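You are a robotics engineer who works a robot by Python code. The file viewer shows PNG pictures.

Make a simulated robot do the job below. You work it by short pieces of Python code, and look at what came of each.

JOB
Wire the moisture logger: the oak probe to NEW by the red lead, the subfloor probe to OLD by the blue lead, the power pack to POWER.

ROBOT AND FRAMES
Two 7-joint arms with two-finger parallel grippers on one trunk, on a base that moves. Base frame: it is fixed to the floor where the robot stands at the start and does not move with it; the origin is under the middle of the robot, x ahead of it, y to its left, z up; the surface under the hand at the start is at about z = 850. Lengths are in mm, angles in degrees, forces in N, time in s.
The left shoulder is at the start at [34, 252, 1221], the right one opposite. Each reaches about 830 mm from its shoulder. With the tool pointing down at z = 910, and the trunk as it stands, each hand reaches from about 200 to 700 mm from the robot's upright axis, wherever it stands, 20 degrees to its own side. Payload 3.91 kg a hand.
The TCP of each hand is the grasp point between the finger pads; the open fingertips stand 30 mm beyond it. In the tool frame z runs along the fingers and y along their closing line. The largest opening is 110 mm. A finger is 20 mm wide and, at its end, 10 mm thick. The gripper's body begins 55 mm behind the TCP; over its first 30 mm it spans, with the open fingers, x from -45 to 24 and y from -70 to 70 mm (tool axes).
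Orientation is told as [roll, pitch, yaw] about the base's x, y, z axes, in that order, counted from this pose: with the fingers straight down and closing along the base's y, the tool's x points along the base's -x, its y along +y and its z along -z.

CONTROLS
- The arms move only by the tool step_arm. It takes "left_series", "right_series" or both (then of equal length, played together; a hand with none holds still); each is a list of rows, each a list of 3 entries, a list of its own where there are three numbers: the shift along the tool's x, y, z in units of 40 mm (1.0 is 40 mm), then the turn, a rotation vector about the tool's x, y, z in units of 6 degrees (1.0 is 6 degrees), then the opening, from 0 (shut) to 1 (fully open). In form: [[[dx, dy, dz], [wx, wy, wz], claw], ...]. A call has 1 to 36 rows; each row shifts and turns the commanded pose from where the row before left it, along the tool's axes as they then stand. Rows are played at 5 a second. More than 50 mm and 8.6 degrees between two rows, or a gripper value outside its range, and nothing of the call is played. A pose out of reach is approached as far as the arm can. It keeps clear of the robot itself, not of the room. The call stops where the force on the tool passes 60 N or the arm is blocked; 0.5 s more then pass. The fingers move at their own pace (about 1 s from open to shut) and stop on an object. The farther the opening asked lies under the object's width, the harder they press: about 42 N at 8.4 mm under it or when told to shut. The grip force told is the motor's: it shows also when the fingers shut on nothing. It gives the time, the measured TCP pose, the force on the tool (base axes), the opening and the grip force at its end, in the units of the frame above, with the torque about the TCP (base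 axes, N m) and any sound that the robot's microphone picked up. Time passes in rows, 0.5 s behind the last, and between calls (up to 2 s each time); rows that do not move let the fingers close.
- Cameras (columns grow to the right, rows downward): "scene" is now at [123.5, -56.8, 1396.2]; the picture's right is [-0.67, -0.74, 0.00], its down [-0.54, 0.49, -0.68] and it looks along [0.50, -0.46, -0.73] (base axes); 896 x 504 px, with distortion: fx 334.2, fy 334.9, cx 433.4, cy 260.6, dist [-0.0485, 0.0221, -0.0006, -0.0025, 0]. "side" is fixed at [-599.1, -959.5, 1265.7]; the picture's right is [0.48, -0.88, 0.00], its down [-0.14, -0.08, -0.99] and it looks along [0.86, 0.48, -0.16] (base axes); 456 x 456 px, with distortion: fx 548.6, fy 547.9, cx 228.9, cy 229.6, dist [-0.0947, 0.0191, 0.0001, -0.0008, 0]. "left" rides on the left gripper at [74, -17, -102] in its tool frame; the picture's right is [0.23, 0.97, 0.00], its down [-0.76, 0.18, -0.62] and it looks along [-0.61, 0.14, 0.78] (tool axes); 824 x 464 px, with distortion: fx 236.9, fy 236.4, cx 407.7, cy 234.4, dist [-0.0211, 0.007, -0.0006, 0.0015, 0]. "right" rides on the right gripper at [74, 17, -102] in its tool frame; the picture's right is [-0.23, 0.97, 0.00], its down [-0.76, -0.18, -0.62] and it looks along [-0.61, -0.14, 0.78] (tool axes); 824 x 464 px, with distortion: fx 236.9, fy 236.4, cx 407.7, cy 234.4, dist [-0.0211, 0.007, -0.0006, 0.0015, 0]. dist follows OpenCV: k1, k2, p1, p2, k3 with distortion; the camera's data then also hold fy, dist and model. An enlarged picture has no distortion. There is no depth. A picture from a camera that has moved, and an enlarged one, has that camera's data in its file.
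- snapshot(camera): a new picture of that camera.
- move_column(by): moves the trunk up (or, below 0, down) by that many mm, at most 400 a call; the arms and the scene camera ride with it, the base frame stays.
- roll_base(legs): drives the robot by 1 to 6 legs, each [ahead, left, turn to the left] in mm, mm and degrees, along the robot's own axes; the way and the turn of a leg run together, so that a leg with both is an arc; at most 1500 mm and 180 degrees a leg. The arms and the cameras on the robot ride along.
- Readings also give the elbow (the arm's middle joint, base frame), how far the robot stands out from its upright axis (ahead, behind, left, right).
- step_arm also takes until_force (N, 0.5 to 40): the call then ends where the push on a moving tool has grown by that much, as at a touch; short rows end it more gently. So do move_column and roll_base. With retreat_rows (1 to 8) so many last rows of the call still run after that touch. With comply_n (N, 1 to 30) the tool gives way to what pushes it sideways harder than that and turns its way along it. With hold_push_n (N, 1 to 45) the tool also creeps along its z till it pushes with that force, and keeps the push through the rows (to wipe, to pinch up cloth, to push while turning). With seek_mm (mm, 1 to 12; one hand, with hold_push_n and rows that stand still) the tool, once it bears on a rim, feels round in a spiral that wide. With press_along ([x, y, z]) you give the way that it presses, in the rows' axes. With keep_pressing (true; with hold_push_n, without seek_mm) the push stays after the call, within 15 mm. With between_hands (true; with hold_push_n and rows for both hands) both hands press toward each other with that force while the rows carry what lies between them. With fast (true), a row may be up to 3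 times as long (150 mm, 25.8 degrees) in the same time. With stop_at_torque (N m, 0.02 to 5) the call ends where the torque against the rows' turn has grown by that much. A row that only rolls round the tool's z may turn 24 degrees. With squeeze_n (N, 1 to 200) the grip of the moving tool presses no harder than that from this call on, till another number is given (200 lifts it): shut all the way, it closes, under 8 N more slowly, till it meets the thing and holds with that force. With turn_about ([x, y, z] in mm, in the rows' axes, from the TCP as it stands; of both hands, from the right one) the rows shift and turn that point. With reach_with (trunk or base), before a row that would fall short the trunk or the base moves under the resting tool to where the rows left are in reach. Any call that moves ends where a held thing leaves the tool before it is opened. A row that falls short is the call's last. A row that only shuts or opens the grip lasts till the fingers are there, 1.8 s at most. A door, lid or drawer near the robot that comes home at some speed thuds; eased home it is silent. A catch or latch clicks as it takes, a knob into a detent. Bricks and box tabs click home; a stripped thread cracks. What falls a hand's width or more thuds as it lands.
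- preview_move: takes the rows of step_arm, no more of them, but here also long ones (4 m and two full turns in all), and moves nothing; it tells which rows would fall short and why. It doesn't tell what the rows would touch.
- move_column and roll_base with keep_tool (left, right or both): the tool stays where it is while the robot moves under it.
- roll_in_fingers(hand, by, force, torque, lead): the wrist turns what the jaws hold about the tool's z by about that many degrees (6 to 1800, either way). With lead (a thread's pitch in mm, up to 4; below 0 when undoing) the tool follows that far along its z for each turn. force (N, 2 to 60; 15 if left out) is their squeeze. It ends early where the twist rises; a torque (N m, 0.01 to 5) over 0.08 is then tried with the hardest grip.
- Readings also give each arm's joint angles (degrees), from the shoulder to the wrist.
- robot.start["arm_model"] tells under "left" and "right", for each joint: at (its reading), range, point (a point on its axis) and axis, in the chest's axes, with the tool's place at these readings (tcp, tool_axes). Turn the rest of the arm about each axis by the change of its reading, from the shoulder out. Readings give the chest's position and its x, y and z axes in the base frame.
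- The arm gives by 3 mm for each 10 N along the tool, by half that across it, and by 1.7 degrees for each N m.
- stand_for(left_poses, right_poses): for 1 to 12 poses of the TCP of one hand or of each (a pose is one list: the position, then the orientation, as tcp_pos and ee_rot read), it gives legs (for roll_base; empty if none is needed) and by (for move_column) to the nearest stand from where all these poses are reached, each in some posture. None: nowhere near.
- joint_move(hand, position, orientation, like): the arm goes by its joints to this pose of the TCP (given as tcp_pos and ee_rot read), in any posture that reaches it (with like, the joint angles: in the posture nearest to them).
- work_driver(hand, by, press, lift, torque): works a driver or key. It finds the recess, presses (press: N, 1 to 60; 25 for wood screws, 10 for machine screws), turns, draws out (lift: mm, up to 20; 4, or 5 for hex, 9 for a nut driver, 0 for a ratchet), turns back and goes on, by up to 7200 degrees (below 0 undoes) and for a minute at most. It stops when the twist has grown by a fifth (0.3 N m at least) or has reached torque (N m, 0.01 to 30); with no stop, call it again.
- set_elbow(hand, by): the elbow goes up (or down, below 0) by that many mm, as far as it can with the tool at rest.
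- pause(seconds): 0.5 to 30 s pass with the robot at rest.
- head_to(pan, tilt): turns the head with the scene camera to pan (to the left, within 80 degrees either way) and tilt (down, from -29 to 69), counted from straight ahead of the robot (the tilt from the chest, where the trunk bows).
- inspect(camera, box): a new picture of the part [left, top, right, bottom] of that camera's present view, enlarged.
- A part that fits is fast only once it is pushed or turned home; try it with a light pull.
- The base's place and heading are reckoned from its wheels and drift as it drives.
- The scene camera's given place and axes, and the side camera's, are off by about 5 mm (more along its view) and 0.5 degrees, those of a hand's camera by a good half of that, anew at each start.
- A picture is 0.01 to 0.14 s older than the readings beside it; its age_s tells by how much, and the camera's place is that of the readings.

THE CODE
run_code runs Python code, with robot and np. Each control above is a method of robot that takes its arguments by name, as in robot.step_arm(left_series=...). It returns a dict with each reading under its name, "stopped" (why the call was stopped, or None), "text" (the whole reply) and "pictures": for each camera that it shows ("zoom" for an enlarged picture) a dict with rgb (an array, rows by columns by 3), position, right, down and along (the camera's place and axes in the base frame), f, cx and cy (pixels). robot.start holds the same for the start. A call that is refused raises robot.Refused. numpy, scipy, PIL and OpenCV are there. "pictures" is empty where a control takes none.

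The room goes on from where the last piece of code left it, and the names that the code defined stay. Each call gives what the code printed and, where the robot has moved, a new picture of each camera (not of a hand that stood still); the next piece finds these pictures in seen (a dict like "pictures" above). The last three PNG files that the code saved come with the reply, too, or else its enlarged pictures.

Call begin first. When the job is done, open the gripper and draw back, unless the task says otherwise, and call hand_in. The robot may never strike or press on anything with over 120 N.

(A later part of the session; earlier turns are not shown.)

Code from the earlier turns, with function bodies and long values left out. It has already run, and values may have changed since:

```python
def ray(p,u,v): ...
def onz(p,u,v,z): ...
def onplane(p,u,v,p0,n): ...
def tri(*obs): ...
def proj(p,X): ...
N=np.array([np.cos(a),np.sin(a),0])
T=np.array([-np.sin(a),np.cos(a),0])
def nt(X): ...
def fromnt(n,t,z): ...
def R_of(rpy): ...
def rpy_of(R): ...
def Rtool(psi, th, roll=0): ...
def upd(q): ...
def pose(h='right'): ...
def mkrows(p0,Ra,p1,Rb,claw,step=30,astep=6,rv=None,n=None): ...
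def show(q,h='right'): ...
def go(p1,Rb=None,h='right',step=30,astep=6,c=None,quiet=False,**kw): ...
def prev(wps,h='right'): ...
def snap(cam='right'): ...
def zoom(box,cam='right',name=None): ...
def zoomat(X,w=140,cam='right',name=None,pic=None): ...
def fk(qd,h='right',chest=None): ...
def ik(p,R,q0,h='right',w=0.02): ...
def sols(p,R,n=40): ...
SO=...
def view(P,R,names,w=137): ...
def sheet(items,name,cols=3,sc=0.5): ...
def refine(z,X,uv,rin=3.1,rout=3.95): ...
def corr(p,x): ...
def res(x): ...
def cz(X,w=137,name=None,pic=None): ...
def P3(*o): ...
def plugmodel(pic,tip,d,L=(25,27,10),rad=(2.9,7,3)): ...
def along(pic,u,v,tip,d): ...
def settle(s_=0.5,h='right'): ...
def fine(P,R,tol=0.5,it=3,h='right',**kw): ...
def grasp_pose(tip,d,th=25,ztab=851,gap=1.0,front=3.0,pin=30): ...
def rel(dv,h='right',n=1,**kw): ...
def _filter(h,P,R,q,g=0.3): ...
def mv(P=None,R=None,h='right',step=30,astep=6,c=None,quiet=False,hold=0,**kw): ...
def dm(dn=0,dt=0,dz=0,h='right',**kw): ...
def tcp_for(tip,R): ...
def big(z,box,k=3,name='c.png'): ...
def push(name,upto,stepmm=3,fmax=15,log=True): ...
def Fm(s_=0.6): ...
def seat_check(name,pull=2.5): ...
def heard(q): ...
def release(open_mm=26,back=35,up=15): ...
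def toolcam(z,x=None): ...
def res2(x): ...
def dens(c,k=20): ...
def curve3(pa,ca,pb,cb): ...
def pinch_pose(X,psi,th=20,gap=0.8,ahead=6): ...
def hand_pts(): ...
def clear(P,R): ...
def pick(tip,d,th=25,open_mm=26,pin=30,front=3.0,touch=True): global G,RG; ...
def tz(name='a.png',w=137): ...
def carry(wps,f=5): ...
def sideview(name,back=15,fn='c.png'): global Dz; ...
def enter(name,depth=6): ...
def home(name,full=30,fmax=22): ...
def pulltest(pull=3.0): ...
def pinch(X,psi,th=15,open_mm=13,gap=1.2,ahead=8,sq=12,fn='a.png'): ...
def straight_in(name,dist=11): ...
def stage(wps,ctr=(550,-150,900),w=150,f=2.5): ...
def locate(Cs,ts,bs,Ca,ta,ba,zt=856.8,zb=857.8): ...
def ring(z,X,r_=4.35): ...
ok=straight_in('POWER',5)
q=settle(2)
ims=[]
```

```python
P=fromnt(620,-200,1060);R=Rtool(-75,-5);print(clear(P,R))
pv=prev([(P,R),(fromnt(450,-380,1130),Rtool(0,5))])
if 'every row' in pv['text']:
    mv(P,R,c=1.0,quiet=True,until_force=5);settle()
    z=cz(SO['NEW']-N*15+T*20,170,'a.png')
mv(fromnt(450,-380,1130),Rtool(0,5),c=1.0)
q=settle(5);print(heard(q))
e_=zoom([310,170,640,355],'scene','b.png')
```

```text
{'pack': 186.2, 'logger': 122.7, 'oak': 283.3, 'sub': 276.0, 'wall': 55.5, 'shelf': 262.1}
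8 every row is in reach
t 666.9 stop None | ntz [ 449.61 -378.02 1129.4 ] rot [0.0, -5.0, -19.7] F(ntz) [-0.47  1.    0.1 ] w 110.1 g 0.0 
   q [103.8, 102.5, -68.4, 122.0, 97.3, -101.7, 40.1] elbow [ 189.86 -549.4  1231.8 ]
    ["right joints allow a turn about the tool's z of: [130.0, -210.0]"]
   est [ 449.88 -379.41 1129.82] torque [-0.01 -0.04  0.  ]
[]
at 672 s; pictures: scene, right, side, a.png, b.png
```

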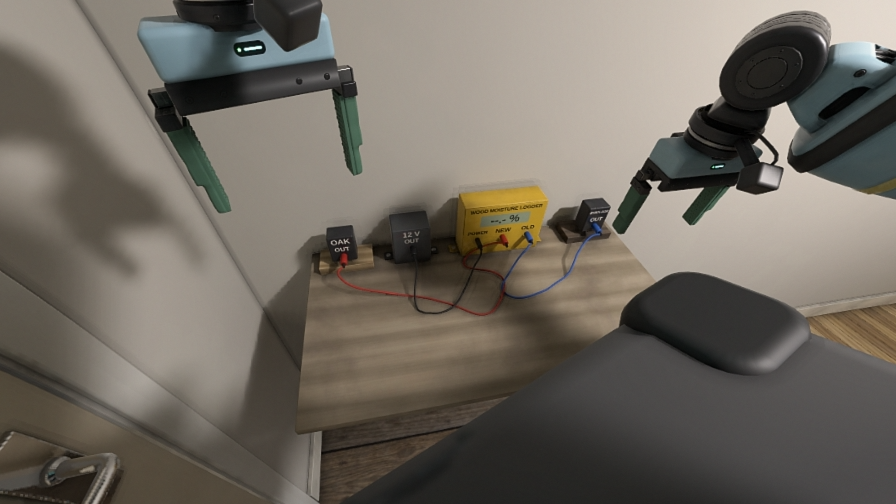

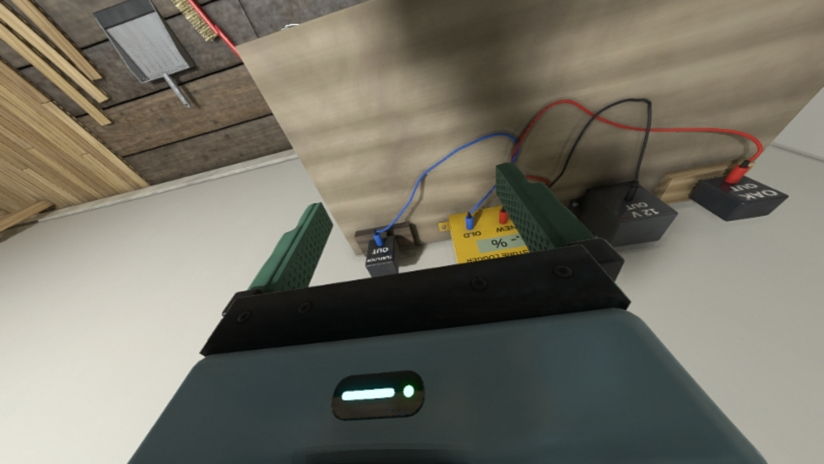

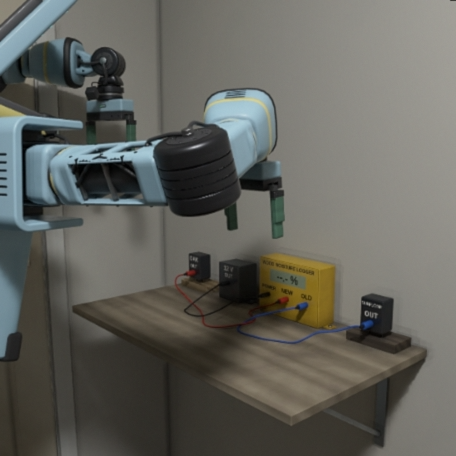

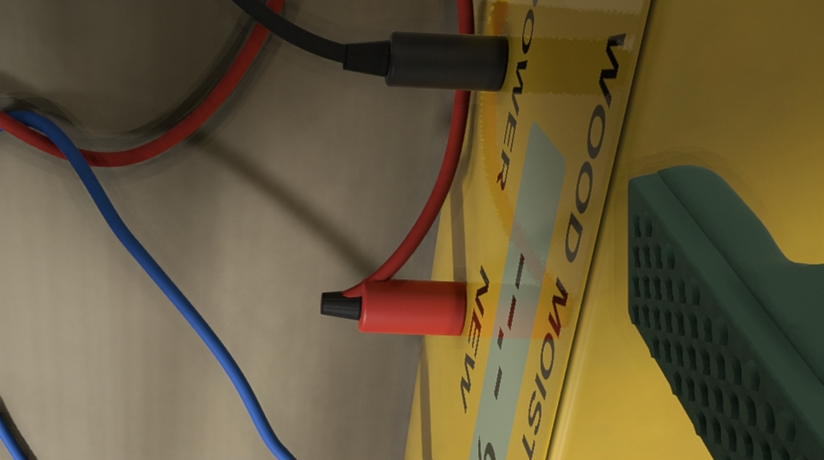

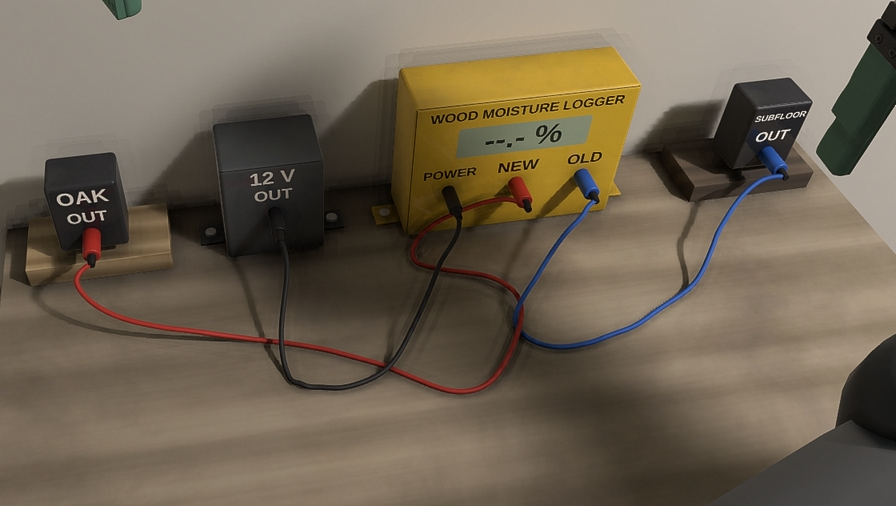

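Request:
hand_in()

```text
Handed in.
```

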